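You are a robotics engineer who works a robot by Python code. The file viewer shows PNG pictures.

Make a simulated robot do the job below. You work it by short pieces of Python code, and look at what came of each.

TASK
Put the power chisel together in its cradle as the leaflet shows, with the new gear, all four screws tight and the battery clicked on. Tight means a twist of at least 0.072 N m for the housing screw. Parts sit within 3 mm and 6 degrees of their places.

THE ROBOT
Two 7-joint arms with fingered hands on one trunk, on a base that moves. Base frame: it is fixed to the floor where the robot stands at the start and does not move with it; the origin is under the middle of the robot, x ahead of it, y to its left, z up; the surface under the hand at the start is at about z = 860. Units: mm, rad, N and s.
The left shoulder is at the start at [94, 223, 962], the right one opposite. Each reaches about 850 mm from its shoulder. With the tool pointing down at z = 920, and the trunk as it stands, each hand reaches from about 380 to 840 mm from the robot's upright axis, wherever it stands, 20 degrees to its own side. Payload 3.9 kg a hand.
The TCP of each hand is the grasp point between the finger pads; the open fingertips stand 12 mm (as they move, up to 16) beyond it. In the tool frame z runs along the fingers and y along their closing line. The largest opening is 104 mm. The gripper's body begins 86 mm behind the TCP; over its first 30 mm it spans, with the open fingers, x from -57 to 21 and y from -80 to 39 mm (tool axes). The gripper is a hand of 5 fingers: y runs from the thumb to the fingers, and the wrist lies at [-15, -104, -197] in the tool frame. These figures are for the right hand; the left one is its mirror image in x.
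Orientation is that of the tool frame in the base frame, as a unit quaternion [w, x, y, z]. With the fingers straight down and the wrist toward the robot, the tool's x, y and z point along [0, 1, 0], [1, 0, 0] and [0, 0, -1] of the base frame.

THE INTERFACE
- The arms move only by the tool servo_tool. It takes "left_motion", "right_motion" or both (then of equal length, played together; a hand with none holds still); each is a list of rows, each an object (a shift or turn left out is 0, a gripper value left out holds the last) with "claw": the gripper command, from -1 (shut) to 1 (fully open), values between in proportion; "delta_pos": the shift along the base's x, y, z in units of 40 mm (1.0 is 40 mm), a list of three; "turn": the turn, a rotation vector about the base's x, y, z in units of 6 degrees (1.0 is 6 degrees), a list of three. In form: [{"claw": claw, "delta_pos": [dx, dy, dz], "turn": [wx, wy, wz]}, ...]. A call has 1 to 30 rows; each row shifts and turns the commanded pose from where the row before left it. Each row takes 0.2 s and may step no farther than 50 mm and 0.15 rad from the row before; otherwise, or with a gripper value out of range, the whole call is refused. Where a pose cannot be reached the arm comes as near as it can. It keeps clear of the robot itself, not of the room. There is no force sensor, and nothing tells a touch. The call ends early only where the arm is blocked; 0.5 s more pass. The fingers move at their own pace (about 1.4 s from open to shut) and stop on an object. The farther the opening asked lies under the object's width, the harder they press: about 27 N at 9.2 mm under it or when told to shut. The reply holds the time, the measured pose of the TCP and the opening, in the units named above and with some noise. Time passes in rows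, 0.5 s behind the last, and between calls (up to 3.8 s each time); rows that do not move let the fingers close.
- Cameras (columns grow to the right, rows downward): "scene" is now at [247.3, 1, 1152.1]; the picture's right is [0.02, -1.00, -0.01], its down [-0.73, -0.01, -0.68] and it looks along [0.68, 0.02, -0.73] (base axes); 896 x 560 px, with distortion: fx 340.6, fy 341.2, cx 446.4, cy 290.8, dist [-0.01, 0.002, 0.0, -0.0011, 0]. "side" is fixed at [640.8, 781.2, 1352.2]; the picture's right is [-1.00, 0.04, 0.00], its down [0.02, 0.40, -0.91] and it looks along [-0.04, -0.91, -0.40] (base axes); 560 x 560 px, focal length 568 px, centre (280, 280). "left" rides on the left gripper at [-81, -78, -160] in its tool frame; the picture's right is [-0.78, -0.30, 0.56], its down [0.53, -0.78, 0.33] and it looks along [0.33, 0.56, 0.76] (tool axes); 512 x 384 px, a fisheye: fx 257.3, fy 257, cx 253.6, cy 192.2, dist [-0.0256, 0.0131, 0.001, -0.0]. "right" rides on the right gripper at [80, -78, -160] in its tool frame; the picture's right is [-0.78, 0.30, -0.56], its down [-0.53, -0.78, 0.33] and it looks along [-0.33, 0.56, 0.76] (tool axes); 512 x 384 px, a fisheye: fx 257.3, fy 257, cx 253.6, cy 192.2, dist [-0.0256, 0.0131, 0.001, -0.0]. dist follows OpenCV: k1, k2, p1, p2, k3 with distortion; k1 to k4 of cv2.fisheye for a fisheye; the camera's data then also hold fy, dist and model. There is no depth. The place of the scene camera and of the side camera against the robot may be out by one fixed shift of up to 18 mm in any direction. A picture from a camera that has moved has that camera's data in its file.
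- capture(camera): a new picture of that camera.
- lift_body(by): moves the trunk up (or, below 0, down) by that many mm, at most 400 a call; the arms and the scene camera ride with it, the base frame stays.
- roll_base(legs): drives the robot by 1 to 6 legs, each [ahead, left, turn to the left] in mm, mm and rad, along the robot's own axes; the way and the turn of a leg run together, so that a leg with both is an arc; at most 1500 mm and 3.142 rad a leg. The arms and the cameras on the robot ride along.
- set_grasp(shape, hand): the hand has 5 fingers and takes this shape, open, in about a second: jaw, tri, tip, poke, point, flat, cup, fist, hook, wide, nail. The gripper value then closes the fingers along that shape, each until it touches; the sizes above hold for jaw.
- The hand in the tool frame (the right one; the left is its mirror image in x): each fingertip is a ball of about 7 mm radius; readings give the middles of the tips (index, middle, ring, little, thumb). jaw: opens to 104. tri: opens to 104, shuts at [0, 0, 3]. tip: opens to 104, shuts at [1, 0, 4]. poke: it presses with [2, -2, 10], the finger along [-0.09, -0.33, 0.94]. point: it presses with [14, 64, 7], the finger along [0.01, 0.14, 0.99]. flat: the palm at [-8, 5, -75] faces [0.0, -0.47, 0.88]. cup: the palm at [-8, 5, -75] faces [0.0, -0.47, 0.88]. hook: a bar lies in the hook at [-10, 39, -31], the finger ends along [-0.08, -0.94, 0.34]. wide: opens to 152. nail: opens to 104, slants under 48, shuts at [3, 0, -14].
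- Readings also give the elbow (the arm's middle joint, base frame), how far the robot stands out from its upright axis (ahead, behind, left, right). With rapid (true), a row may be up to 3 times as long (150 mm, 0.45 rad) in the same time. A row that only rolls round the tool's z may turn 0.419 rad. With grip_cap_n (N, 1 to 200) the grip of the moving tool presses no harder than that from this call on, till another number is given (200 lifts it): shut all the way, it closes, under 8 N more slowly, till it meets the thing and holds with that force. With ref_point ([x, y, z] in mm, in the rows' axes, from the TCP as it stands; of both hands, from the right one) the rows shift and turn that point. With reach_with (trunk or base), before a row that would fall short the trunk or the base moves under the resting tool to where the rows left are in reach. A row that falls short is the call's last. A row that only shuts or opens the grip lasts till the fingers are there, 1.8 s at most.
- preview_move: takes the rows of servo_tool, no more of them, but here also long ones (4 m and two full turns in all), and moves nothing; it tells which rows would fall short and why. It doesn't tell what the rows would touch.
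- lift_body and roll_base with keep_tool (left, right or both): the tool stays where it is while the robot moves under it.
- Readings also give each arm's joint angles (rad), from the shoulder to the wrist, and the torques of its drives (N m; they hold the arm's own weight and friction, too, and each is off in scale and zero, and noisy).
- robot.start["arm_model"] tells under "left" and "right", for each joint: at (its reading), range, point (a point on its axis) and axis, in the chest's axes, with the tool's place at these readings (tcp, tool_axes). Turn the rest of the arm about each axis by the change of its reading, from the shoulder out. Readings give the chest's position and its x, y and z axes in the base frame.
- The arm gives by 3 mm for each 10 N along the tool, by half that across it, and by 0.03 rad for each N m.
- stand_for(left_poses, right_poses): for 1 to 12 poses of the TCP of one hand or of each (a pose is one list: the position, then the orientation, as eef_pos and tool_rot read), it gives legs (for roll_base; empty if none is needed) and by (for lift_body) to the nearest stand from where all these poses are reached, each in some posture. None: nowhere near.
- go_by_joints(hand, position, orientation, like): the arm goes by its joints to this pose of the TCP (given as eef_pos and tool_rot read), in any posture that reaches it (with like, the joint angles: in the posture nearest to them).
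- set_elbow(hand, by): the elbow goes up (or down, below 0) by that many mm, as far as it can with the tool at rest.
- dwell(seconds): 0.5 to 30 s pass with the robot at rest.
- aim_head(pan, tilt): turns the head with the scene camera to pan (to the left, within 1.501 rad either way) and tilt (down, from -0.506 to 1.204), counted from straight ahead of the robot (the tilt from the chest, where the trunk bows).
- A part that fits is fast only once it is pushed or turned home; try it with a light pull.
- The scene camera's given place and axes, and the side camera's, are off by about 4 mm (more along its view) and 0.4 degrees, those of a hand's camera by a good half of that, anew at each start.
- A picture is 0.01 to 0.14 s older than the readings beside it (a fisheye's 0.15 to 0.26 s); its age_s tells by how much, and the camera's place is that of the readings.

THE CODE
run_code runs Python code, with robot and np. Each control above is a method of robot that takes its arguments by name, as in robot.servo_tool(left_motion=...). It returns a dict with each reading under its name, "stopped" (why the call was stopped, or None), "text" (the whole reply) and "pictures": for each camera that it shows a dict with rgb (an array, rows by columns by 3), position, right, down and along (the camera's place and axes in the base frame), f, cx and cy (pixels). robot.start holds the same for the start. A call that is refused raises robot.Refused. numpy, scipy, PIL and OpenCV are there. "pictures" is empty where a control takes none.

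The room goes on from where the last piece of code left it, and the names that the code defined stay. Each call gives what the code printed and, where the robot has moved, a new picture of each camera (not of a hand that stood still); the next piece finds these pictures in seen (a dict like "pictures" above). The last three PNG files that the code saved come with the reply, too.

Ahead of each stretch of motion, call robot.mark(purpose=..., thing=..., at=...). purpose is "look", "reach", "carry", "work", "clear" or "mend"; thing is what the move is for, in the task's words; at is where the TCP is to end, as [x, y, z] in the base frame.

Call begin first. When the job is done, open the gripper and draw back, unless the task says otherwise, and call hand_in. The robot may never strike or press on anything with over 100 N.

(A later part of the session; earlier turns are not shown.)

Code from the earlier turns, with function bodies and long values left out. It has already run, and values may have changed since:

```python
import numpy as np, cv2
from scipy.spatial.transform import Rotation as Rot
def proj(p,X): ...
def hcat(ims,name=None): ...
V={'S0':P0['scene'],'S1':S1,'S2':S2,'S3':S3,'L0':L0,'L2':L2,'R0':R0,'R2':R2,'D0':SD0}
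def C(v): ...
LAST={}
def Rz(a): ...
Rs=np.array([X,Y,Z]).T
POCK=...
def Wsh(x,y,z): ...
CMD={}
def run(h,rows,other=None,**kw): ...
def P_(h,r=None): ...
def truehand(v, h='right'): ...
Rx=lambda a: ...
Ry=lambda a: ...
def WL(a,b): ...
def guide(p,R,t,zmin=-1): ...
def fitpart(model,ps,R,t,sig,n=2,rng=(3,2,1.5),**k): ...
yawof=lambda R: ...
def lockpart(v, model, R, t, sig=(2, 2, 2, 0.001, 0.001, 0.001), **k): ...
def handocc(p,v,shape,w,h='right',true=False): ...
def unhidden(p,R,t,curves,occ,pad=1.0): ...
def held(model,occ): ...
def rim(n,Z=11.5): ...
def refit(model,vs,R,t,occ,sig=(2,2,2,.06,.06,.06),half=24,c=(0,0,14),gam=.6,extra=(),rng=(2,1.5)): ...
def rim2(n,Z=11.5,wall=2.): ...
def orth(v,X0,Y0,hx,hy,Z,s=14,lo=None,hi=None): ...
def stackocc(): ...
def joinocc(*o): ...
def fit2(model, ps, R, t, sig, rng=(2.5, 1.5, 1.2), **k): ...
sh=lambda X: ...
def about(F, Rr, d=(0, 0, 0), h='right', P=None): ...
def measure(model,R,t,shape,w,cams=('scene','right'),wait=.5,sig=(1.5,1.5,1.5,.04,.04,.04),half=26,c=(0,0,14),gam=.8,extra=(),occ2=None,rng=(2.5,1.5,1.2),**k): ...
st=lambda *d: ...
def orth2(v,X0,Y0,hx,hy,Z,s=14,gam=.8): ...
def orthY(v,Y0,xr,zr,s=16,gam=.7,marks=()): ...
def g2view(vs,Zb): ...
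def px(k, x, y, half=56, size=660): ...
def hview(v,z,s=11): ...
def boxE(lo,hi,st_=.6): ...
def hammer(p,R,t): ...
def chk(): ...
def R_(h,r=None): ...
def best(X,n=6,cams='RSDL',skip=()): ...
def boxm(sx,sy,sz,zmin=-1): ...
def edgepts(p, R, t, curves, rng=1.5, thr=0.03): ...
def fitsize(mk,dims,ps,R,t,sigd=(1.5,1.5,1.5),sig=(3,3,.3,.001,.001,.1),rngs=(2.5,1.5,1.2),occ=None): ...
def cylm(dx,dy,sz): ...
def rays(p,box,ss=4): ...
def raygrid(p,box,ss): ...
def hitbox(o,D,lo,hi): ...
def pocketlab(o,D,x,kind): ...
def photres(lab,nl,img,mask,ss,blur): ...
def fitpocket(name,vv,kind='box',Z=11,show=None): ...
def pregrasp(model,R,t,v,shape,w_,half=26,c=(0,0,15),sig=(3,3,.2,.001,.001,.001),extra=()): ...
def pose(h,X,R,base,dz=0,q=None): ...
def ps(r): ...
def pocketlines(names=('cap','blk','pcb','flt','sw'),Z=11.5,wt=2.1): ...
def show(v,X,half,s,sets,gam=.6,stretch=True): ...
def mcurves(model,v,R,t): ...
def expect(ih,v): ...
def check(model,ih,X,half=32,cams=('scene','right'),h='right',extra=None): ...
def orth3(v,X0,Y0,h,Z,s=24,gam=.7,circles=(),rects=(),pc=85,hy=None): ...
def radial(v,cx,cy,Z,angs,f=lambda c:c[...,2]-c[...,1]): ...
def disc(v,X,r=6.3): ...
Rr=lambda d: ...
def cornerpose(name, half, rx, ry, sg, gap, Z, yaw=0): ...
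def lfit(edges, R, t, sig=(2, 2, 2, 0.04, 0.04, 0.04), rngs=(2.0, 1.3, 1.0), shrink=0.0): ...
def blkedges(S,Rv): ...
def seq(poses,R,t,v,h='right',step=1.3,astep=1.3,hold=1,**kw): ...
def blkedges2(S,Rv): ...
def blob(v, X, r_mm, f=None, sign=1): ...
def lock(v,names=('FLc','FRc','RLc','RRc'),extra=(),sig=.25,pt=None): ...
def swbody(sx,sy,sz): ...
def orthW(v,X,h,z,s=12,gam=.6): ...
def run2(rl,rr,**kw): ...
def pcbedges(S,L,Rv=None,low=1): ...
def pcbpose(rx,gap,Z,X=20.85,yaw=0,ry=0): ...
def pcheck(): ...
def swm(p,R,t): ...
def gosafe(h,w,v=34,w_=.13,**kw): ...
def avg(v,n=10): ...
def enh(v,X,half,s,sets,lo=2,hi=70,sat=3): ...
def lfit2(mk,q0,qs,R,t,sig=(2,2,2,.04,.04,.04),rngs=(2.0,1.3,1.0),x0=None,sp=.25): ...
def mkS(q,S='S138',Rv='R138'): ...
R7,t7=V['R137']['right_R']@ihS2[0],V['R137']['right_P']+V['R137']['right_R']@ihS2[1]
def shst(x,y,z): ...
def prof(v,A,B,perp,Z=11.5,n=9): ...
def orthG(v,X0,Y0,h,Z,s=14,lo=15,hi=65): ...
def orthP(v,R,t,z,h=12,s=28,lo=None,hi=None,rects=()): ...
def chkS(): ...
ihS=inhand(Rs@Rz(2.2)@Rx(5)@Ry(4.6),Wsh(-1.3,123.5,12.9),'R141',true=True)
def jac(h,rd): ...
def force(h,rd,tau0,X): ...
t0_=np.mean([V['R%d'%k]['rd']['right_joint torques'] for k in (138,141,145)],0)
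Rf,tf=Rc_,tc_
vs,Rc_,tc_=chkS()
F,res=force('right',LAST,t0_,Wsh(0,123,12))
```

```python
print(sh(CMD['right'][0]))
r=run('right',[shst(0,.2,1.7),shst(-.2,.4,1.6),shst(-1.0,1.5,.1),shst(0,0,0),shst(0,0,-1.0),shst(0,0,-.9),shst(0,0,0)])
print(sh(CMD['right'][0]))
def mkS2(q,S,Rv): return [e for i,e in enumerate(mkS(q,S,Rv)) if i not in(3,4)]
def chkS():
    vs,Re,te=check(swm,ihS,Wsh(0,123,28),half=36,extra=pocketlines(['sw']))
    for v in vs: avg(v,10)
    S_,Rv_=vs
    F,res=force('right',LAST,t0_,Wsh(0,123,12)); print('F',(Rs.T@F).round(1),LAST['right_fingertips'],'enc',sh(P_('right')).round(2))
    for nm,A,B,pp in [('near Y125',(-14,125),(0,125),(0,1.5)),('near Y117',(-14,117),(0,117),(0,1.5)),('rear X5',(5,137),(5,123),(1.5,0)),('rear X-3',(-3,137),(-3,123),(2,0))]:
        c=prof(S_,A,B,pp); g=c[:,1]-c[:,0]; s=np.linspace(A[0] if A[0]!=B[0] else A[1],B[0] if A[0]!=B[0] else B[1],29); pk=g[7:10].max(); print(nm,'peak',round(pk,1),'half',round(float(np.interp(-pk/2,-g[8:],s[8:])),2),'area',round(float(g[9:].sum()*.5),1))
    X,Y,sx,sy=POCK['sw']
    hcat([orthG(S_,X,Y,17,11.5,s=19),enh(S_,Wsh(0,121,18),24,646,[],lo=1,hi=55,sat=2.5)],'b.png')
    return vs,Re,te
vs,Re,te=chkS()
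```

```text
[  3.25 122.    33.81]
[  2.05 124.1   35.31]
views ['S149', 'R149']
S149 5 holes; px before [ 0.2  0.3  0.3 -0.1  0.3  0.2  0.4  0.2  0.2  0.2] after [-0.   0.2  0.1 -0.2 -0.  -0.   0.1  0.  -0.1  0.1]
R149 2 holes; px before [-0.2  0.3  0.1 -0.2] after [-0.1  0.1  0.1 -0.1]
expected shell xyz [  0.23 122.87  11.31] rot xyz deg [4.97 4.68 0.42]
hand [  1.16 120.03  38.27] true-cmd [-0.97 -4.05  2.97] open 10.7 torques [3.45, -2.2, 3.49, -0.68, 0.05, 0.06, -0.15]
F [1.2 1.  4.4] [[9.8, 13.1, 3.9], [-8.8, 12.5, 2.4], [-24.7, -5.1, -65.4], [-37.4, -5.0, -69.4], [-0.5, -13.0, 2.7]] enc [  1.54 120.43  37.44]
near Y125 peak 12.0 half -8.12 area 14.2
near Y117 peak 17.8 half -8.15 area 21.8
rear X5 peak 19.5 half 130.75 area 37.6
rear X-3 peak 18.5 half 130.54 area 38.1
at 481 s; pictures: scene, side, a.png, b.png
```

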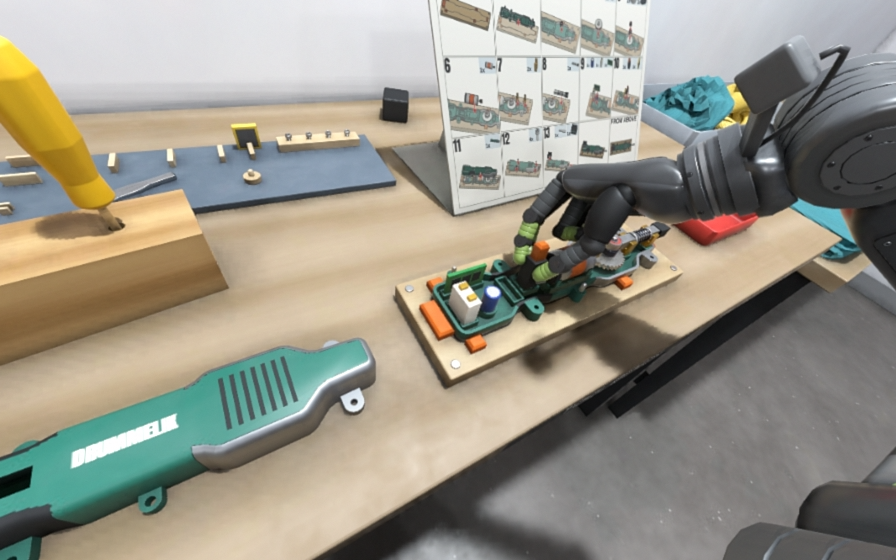

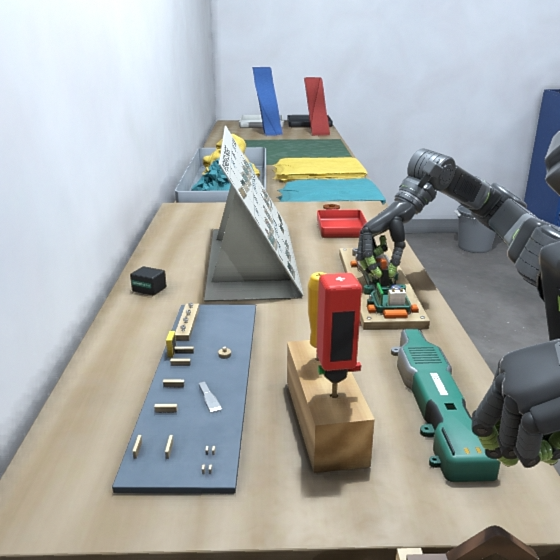

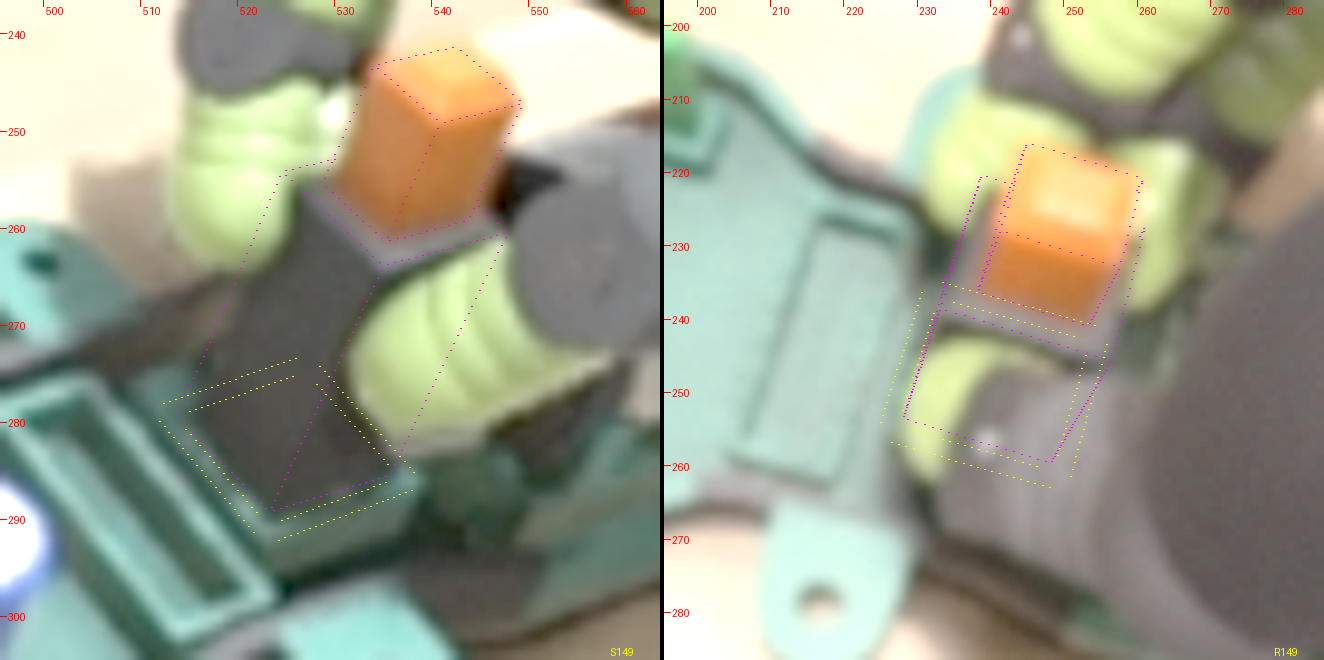

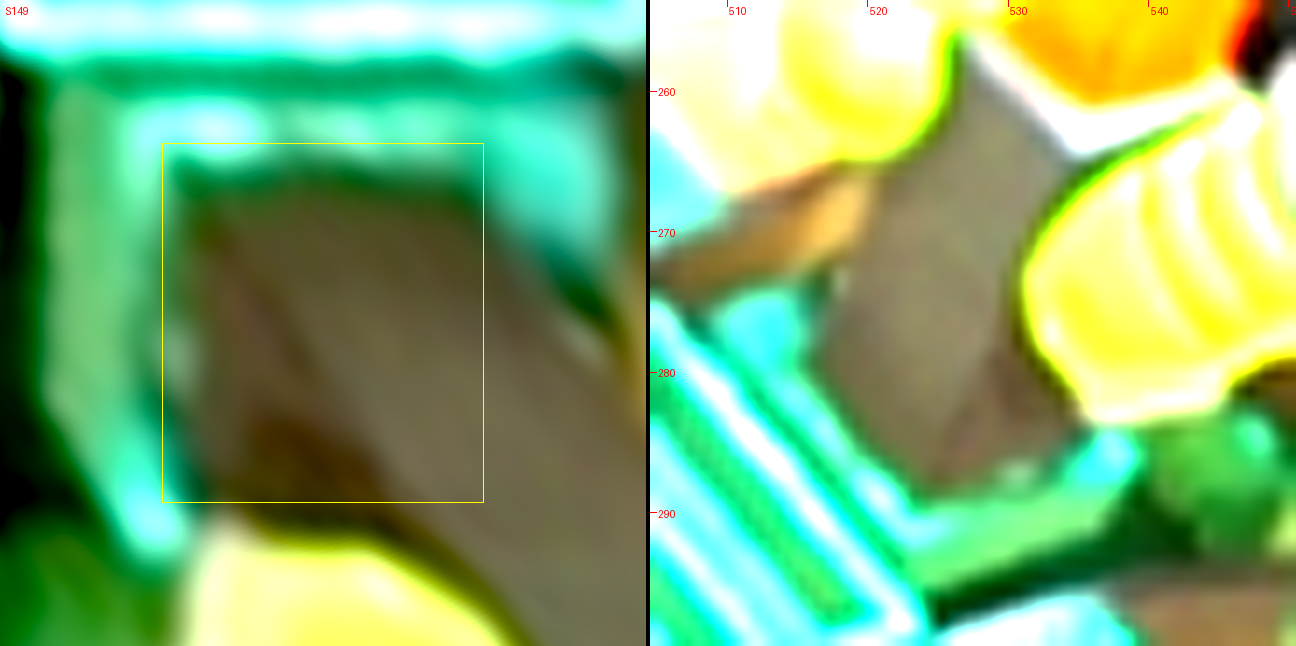

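```python
def mkD(q,v='D136'):
    a,b,H,c,d,G=q
    # the side camera sees the -X face (left) and the +Y face (right) of the part
    return [(v,(-a,b-1,0),(-a,-b+1,0),(-a,0,10),-1),(v,(-a+1,b,0),(a-1,b,0),(0,b,10),-1)]
R6=Rz(35.3); t6=np.array([689.3,194.5,869.4])
ims=[enh(v,t+np.array([0,0,24.]),36,740,[],lo=1,hi=80,sat=1.2) for v,t in (('D136',t6),('D137',t7))]
hcat(ims,'a.png')
for v,t,R in (('D136',t6,R6),('D137',t7,R7)):
    print(v,[((a,b,z),proj(C(v),t+R@np.array([a*8,b*9,z])).round(2)) for z in (0,33) for a,b in((1,1),(-1,1),(1,-1),(-1,-1))])
print(C('D136')['position'],C('D136')['along'])
```

```text
D136 [((1, 1, 0), array([225.19, 434.21])), ((-1, 1, 0), array([235.7 , 429.23])), ((1, -1, 0), array([217.67, 427.02])), ((-1, -1, 0), array([228.07, 422.22])), ((1, 1, 33), array([224.15, 412.96])), ((-1, 1, 33), array([234.86, 408.16])), ((1, -1, 33), array([216.5 , 406.02])), ((-1, -1, 33), array([227.11, 401.39]))]
D137 [((1, 1, 0), array([221.42, 406.25])), ((-1, 1, 0), array([232.06, 401.28])), ((1, -1, 0), array([213.63, 399.37])), ((-1, -1, 0), array([224.18, 394.57])), ((1, 1, 33), array([220.08, 384.36])), ((-1, 1, 33), array([230.95, 379.57])), ((1, -1, 33), array([212.17, 377.74])), ((-1, -1, 33), array([222.94, 373.11]))]
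[ 645.01  789.23 1341.59] [-0.04 -0.91 -0.41]
at 481 s; pictures: a.png
```

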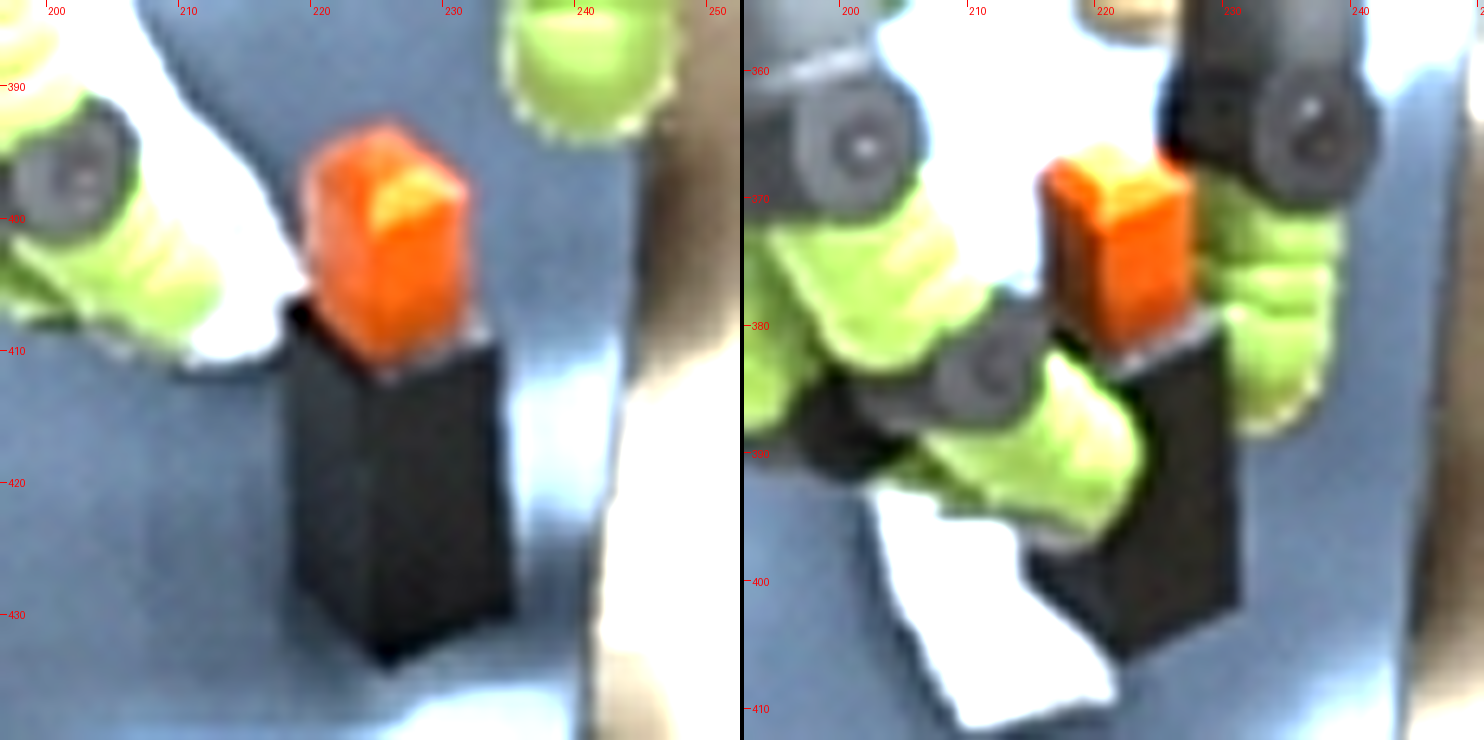

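```python
def gaps(S_):
    o=[]
    for nm,A,B,pp,e in [('nearY126',(-14,126),(0,126),(0,1.5),-8.6),('nearY117',(-14,117),(0,117),(0,1.5),-8.6),('rearX4',(4,137),(4,123),(1.5,0),131.9),('rearX-3',(-3,137),(-3,123),(2,0),131.9)]:
        c=prof(S_,A,B,pp); g=c[:,1]-c[:,0]; g=g-g[22:27].mean(); s=np.linspace(A[0] if A[0]!=B[0] else A[1],B[0] if A[0]!=B[0] else B[1],29)
        r=g[5:9].mean(); area=g[6:22].sum()*.5; gap=(area-r*(abs(e-s[6])+.25))/10; o.append(gap)
    return np.round(o,1)
for k in (139,140,141,142,143,144,145,146,148,149):
    S_,Rv_='S%d'%k,'R%d'%k; Re,te=expect(ihS,Rv_)
    import io,contextlib
    with contextlib.redirect_stdout(io.StringIO()):
        R,t,q=lfit2(lambda q:[e for i,e in enumerate(mkS(q,S_,Rv_)) if i not in(2,3,4)],(7.92,8.93,33.4,4.94,5.84,48.3),(.01,)*6,Re,te,sig=(1.5,1.5,1.5,.05,.05,.06))
    F,res=force('right',V[Rv_]['rd'],t0_,Wsh(0,123,12))
    print(k,'gaps',gaps(S_),'top',sh(t+R@[0,0,33.4]).round(1),'btn',sh(t+R@[0,0,48.3]).round(1),'rot',np.degrees(Rot.from_matrix(Rs.T@R).as_rotvec()).round(1),'hand',sh(truehand(Rv_)[0]).round(1),'F',F[2].round(1))
```

```text
139 gaps [1.7 1.6 0.1 1.1] top [  3.3 120.8  45.3] btn [  4.1 119.7  60.1] rot [4.5 2.7 1.2] hand [  1.9 121.1  38.8] F 0.4
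140 gaps [1.6 1.6 1.9 3.2] top [  3.  119.2  44.4] btn [  3.5 117.4  59.2] rot [6.8 1.8 1.7] hand [  1.5 119.9  38.4] F 3.6
141 gaps [1.6 0.8 1.2 1.2] top [  1.1 120.8  46.3] btn [  1.9 119.4  61.1] rot [5.6 3.  3.1] hand [ -0.3 120.7  39.9] F -0.1
142 gaps [0.5 0.3 1.5 2.4] top [  1.4 120.5  45.6] btn [  2.4 119.1  60.4] rot [5.4 4.  2.7] hand [ -0.1 119.9  38.9] F 2.3
143 gaps [0.9 0.2 1.2 1.4] top [  2.8 121.2  45.2] btn [  3.9 120.8  60.1] rot [1.6 4.4 1.7] hand [  1.6 121.   37.8] F 3.7
144 gaps [0.7 1.  2.9 3.8] top [  3.7 119.6  44.5] btn [  5.2 118.6  59.3] rot [3.9 5.4 2.4] hand [  1.9 119.2  38.3] F 4.5
145 gaps [1.4 1.2 3.4 4.4] top [  2.1 119.2  46.5] btn [  2.8 117.8  61.3] rot [ 5.4  2.9 -0.4] hand [  0.8 119.4  40. ] F 0.5
146 gaps [0.7 0.5 4.7 4.6] top [  3.7 118.9  45.1] btn [  5.2 117.4  59.9] rot [6.  6.  1.3] hand [  1.7 119.2  38.4] F 8.3
148 gaps [1.3 1.1 4.4 4.3] top [  3.8 119.4  45. ] btn [  5.6 118.2  59.8] rot [4.8 6.7 1.4] hand [  2.1 119.2  38.1] F 6.4
149 gaps [0.8 1.6 2.7 3.2] top [  2.6 120.1  45.2] btn [  3.9 119.1  60. ] rot [3.9 4.7 0.6] hand [  1.2 120.   38.3] F 4.4
at 481 s; pictures: none, as the robot has not moved
```

```python
P0=truehand('R149')[0]
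Rr=Rs@Rz(-.7)@Rx(2)@Ry(2.5)@Rs.T
q,Rq=about(Wsh(0,122.5,12),Rr,P=P0); d=q-CMD['right'][0]+Rs@np.array([.3,1.2,.6]); rv=np.degrees(Rot.from_matrix(Rr).as_rotvec())
rows=[shst(0,0,1.7),shst(0,0,1.6)]+[{'delta_pos':[float(x) for x in d/120],'turn':[float(x) for x in rv/18]}]*3+[shst(0,0,-.6),shst(0,0,0)]
r=run('right',rows); print(sh(CMD['right'][0]))
def meas(S_,Rv_):
    Re,te=expect(ihS,Rv_)
    with contextlib.redirect_stdout(io.StringIO()):
        R,t,q=lfit2(lambda q:[e for i,e in enumerate(mkS(q,S_,Rv_)) if i not in(2,3,4)],(7.92,8.93,33.4,4.94,5.84,48.3),(.01,)*6,Re,te,sig=(1.5,1.5,1.5,.05,.05,.06))
    print('gaps',gaps(S_),'top',sh(t+R@[0,0,33.4]).round(1),'btn',sh(t+R@[0,0,48.3]).round(1),'rot',np.degrees(Rot.from_matrix(Rs.T@R).as_rotvec()).round(1),'foot',sh(t).round(1)); return R,t
vs,Re,te=chkS(); Rm_,tm_=meas(*vs)
```

```text
[  3.46 124.36  38.43]
views ['S150', 'R150']
S150 6 holes; px before [ 0.3  0.3  0.3 -0.1  0.4  0.2  0.3  0.1  0.4  0.2  0.4  0.2] after [ 0.   0.1  0.  -0.2  0.   0.1 -0.1 -0.   0.1  0.   0.1  0.1]
R150 2 holes; px before [0.3 0.9 0.5 0.2] after [-0.   0.2  0.1 -0.1]
expected shell xyz [  0.6  125.27  12.74] rot xyz deg [ 7.16  7.56 -0.68]
hand [  2.86 121.4   39.5 ] true-cmd [-0.65 -2.94  1.07] open 10.6 torques [5.31, -2.25, 5.0, -1.16, 0.08, 1.01, -0.05]
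F [ 0.5  0.3 -0.5] [[9.8, 13.1, 3.9], [-8.8, 12.5, 2.4], [-24.7, -5.1, -65.4], [-37.4, -5.0, -69.4], [-0.5, -13.0, 2.7]] enc [  3.45 122.39  38.73]
near Y125 peak 14.1 half -6.4 area 46.6
near Y117 peak 13.5 half -8.01 area 22.8
rear X5 peak 7.4 half 132.13 area 3.6
rear X-3 peak 8.6 half 131.52 area 13.0
gaps [ 2.9  1.3 -0.2  0.2] top [  4.4 120.5  45.5] btn [  6.  118.8  60.2] rot [ 6.6  6.1 -1.2] foot [  0.9 124.3  12.5]
at 483 s; pictures: scene, right, side, a.png, b.png
```

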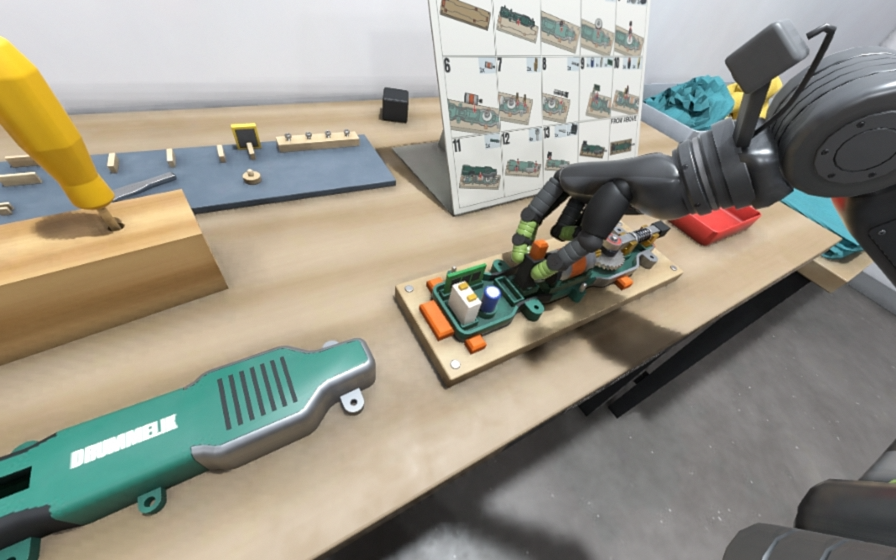

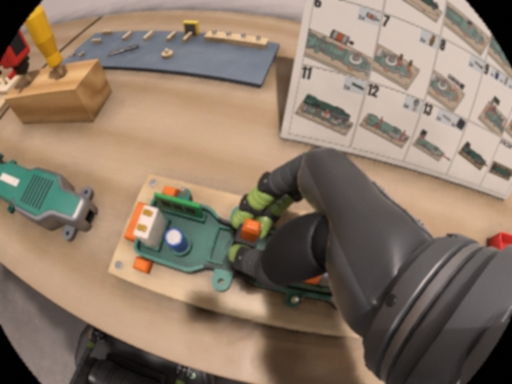

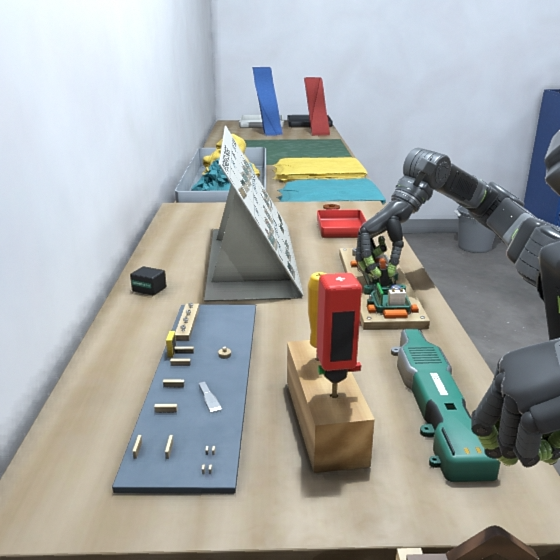

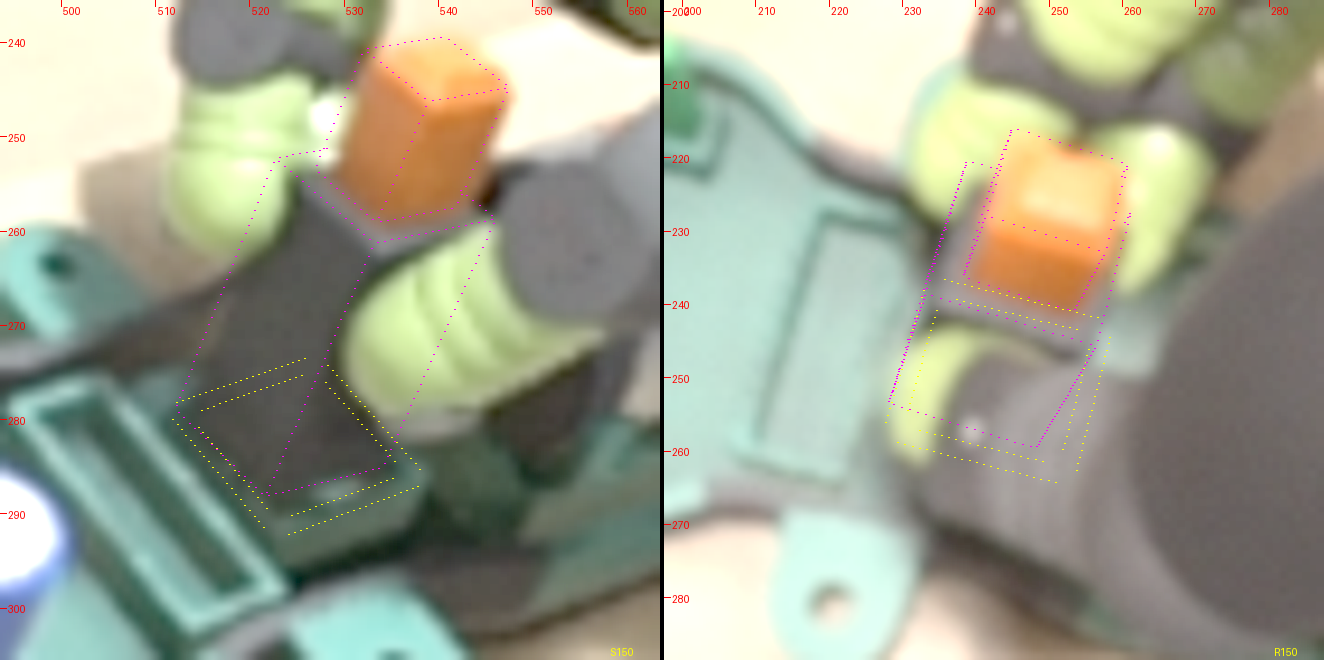

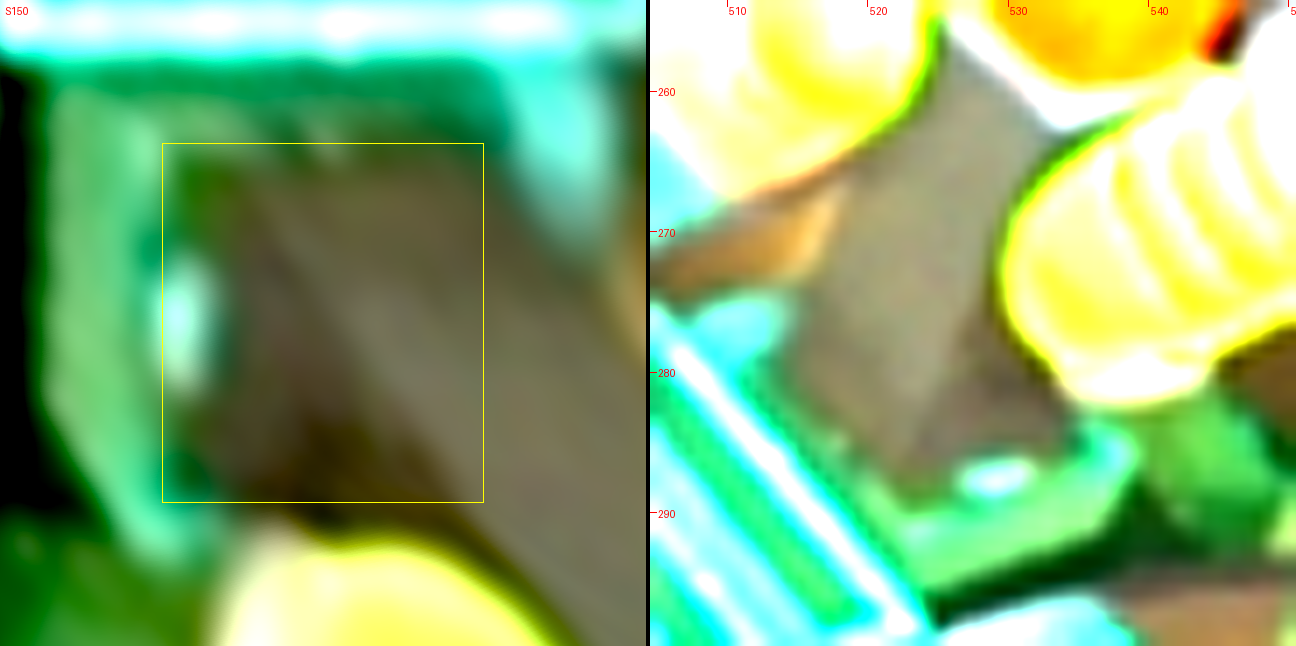

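```python
r=run('right',[shst(-1.0,-.8,0),shst(0,-.2,-1.0),shst(0,0,-.4),shst(0,0,0)]); print(sh(CMD['right'][0]))
vs,Re,te=chkS(); Rm_,tm_=meas(*vs)
```

```text
[  2.46 123.36  37.03]
views ['S151', 'R151']
S151 6 holes; px before [ 0.4  0.4  0.3 -0.1  0.4  0.2  0.2  0.1  0.4  0.2  0.4  0.2] after [ 0.1  0.2  0.  -0.3  0.   0.1 -0.1 -0.1  0.1  0.   0.   0.1]
R151 2 holes; px before [-0.6  0.8 -0.5  0.4] after [-0.   0.1  0.  -0.1]
expected shell xyz [  0.27 124.13  11.6 ] rot xyz deg [ 7.15  7.54 -0.7 ]
hand [  2.52 120.26  38.36] true-cmd [ 0.   -3.1   1.33] open 10.6 torques [4.83, -2.94, 4.84, -0.92, 0.07, 0.83, -0.02]
F [ 0.3 -0.   0.7] [[9.8, 13.1, 3.9], [-8.8, 12.5, 2.4], [-24.7, -5.1, -65.4], [-37.4, -5.0, -69.4], [-0.5, -13.0, 2.7]] enc [  3.37 120.22  37.88]
near Y125 peak 11.9 half -7.38 area 23.7
near Y117 peak 12.7 half -8.37 area 14.0
rear X5 peak 21.4 half 130.89 area 43.5
rear X-3 peak 22.2 half 130.73 area 43.8
gaps [1.9 0.7 2.1 3.3] top [  3.9 119.6  45.2] btn [  5.4 117.7  59.9] rot [ 7.2  5.9 -0.9] foot [  0.5 123.8  12.3]
at 485 s; pictures: scene, side, a.png, b.png
```

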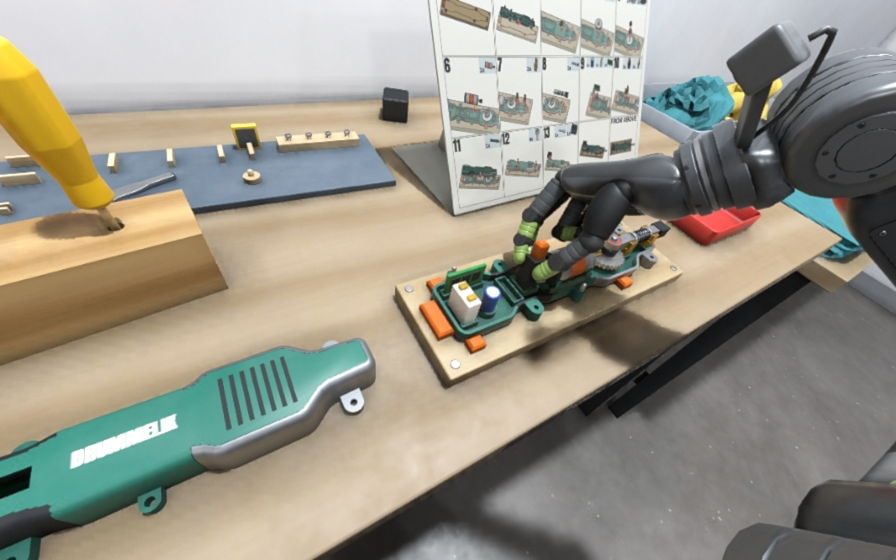

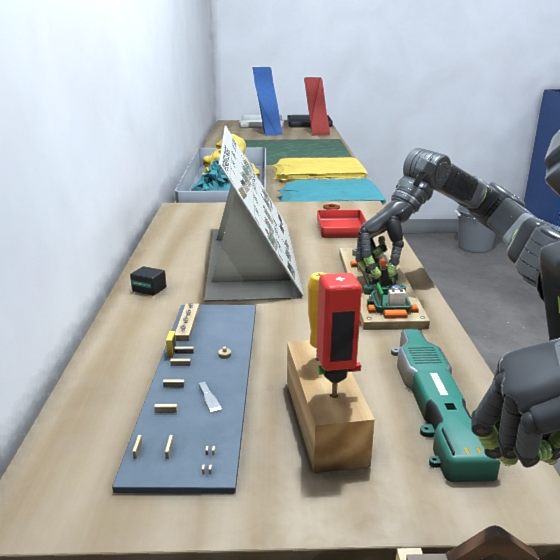

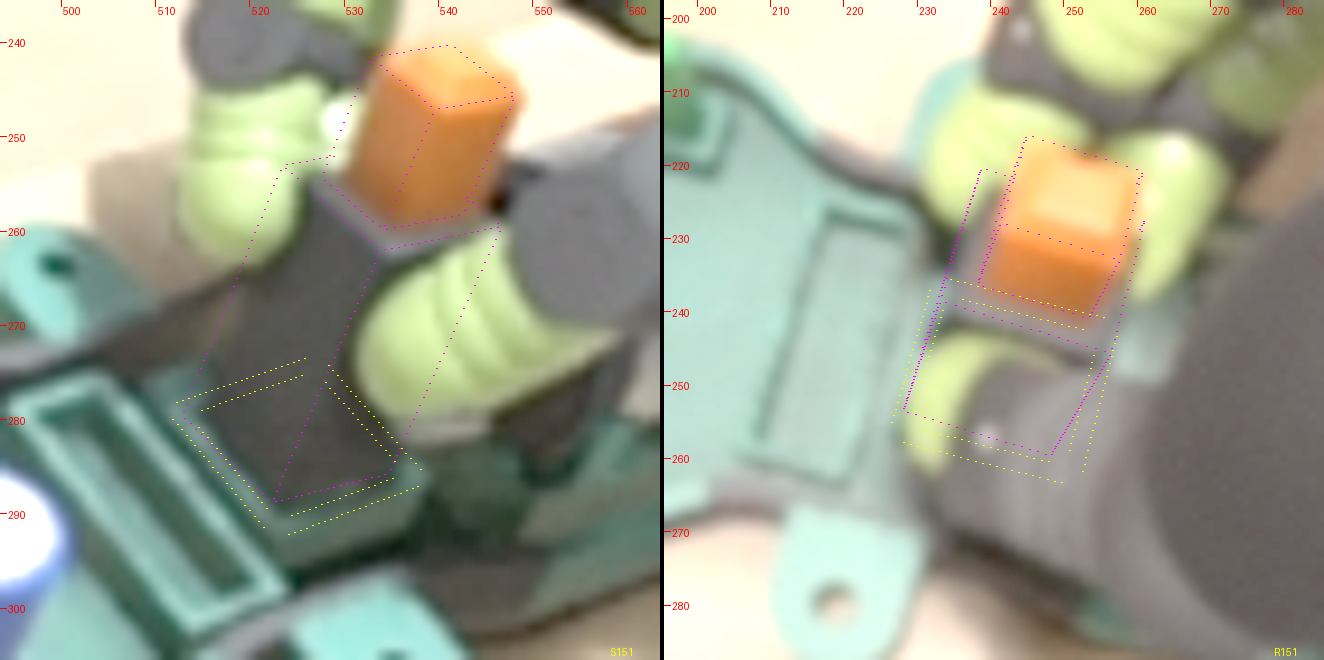

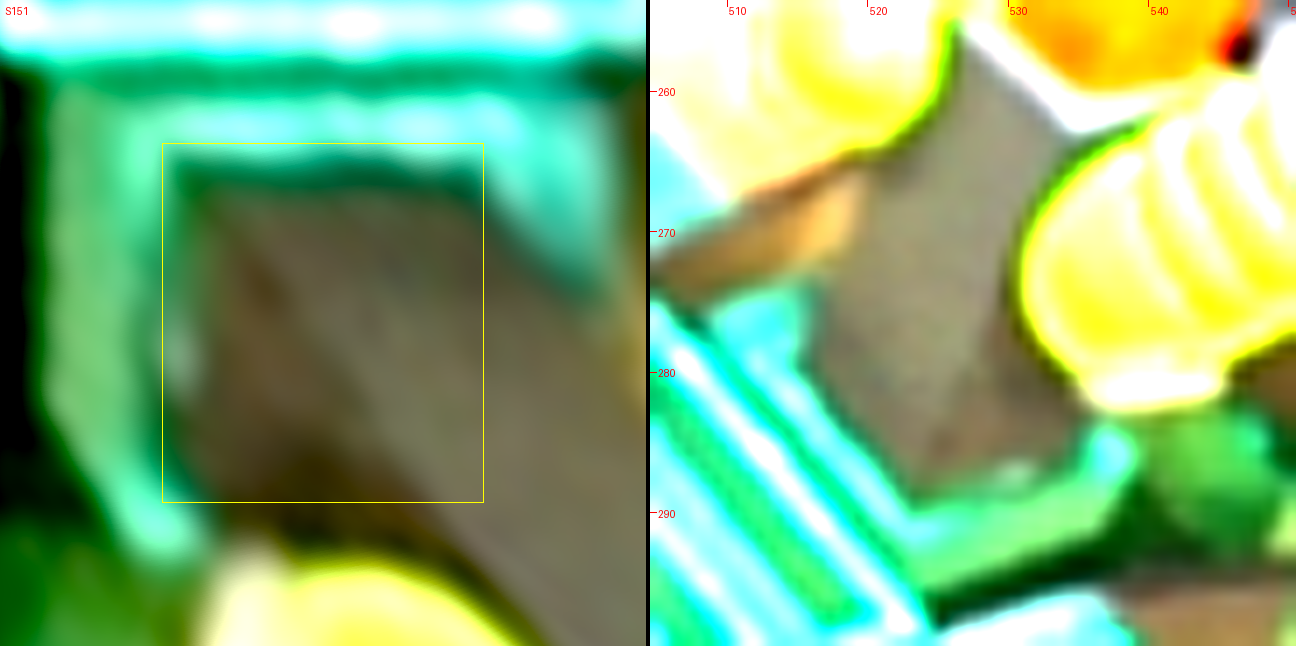

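```python
r=run('right',[shst(0,-.1,-1.0),shst(0,0,-1.0),shst(0,0,0)]); print(sh(CMD['right'][0]))
vs,Re,te=chkS(); Rm_,tm_=meas(*vs)
```

```text
[  2.46 123.26  35.03]
views ['S152', 'R152']
S152 6 holes; px before [ 0.1  0.2  0.2 -0.1  0.5  0.1  0.2 -0.1  0.4  0.1  0.3  0.2] after [-0.1  0.1 -0.  -0.1  0.1  0.  -0.1 -0.1  0.1  0.   0.1  0.1]
R152 2 holes; px before [ 0.9 -0.   1.2 -0.2] after [-0.1  0.   0.1 -0. ]
expected shell xyz [  0.29 123.46  11.74] rot xyz deg [ 7.22  7.42 -0.72]
hand [  2.48 119.57  38.51] true-cmd [-0.05 -3.69  3.48] open 10.7 torques [3.87, -2.57, 3.54, -0.64, 0.05, 0.34, -0.11]
F [0.5 0.1 4. ] [[9.8, 13.1, 3.9], [-8.8, 12.5, 2.4], [-24.7, -5.1, -65.4], [-37.4, -5.0, -69.4], [-0.5, -13.0, 2.7]] enc [  2.18 120.64  38.37]
near Y125 peak 12.8 half -7.41 area 28.7
near Y117 peak 12.7 half -8.29 area 14.3
rear X5 peak 25.9 half 130.72 area 55.1
rear X-3 peak 21.6 half 130.71 area 45.2
gaps [1.7 0.8 3.  3. ] top [  4.2 119.   44.9] btn [  6.  117.2  59.6] rot [ 7.   7.2 -1.1] foot [  0.1 123.1  12. ]
at 486 s; pictures: scene, side, a.png, b.png
```

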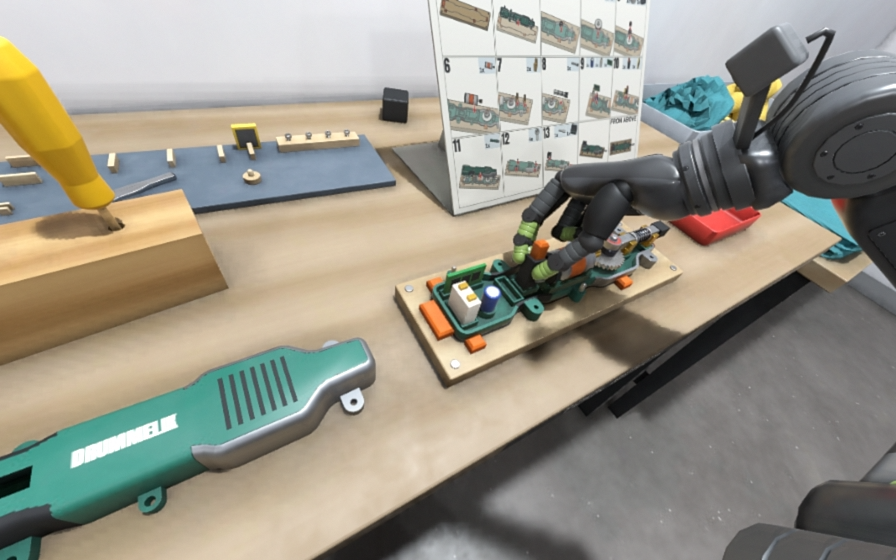

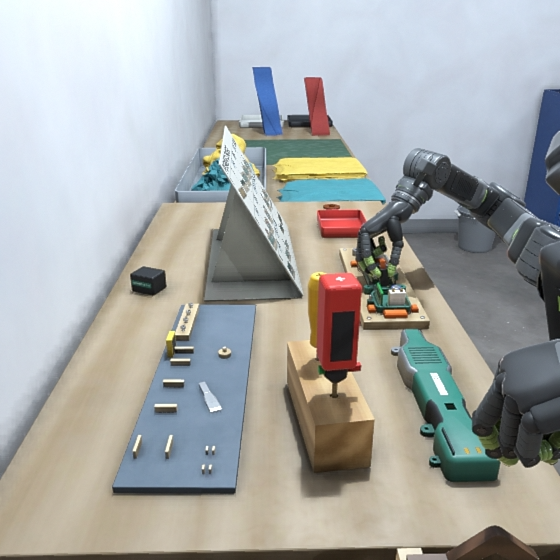

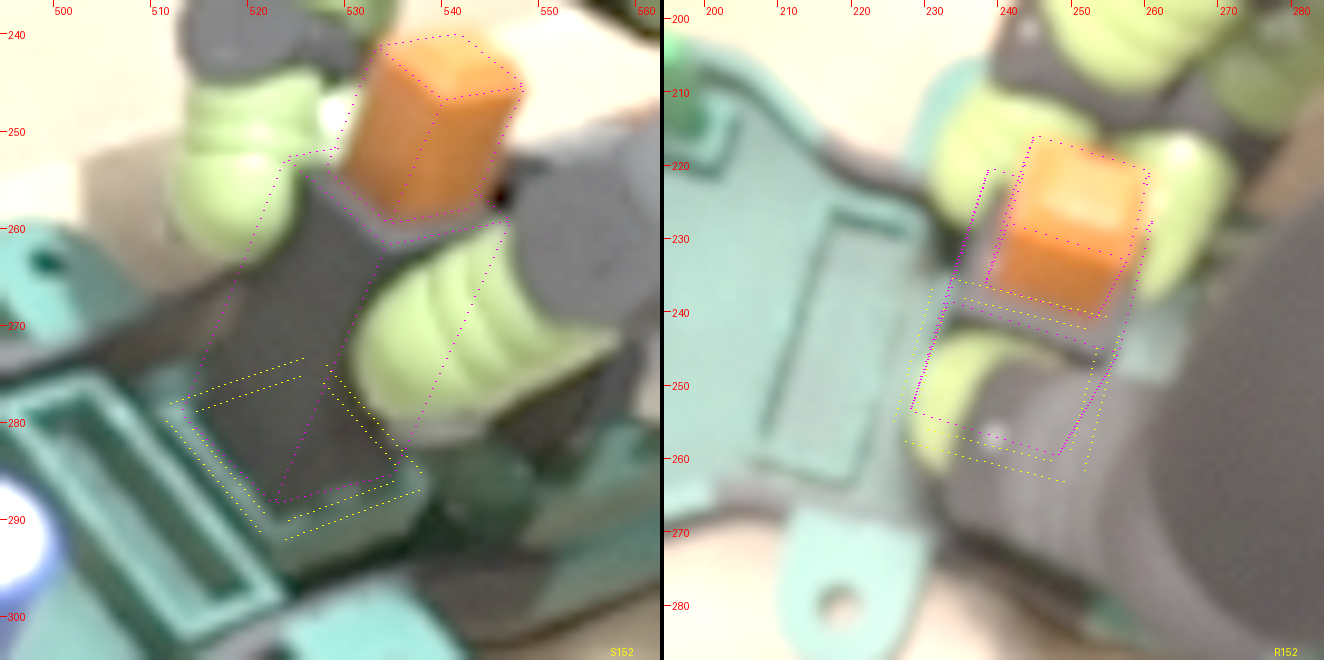

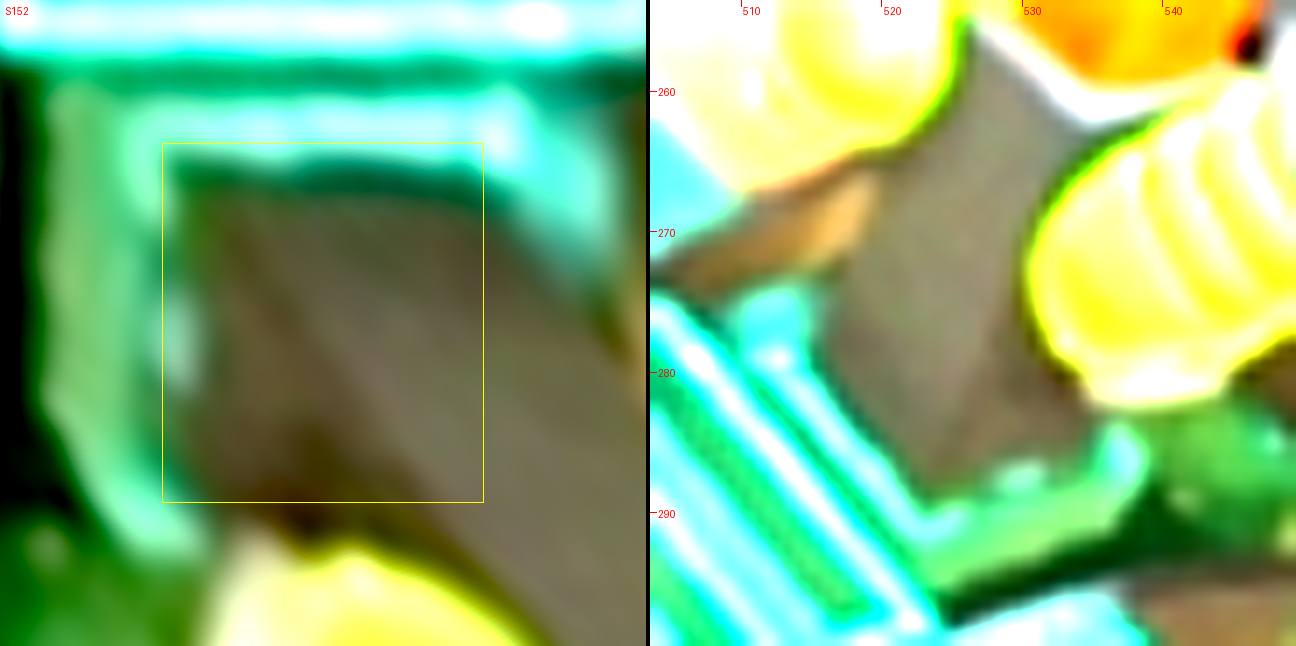

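```python
r=run('right',[shst(0,0,1.7),shst(1.1,.2,.2),shst(0,0,0),shst(0,0,-1.0),shst(0,0,-1.0),shst(0,0,0)]); print(sh(CMD['right'][0]))
vs,Re,te=chkS(); Rm_,tm_=meas(*vs)
```

```text
[  3.56 123.46  34.93]
views ['S153', 'R153']
S153 6 holes; px before [ 0.1  0.2  0.2 -0.1  0.4  0.1  0.3 -0.1  0.4  0.1  0.3  0.2] after [-0.1  0.1 -0.  -0.1  0.1  0.  -0.1 -0.1  0.1  0.   0.   0.1]
R153 2 holes; px before [ 1.1 -0.1  1.2 -0.3] after [-0.   0.   0.1 -0. ]
expected shell xyz [  0.4  123.64  11.72] rot xyz deg [ 7.19  7.41 -0.68]
hand [  2.58 119.76  38.48] true-cmd [-1.04 -3.68  3.56] open 10.7 torques [3.6, -2.46, 3.62, -0.42, 0.04, 0.4, -0.1]
F [ 0.1 -0.3  4.5] [[9.8, 13.1, 3.9], [-8.8, 12.5, 2.4], [-24.7, -5.1, -65.4], [-37.4, -5.0, -69.4], [-0.5, -13.0, 2.7]] enc [  2.14 120.88  38.36]
near Y125 peak 12.5 half -7.55 area 25.1
near Y117 peak 11.7 half -8.27 area 13.7
rear X5 peak 23.0 half 130.8 area 44.2
rear X-3 peak 22.0 half 130.84 area 42.3
gaps [1.5 0.9 2.8 2.9] top [  4.2 119.1  45. ] btn [  5.9 117.4  59.7] rot [ 6.6  6.6 -1.6] foot [  0.5 123.   12.1]
at 488 s; pictures: scene, side, a.png, b.png
```

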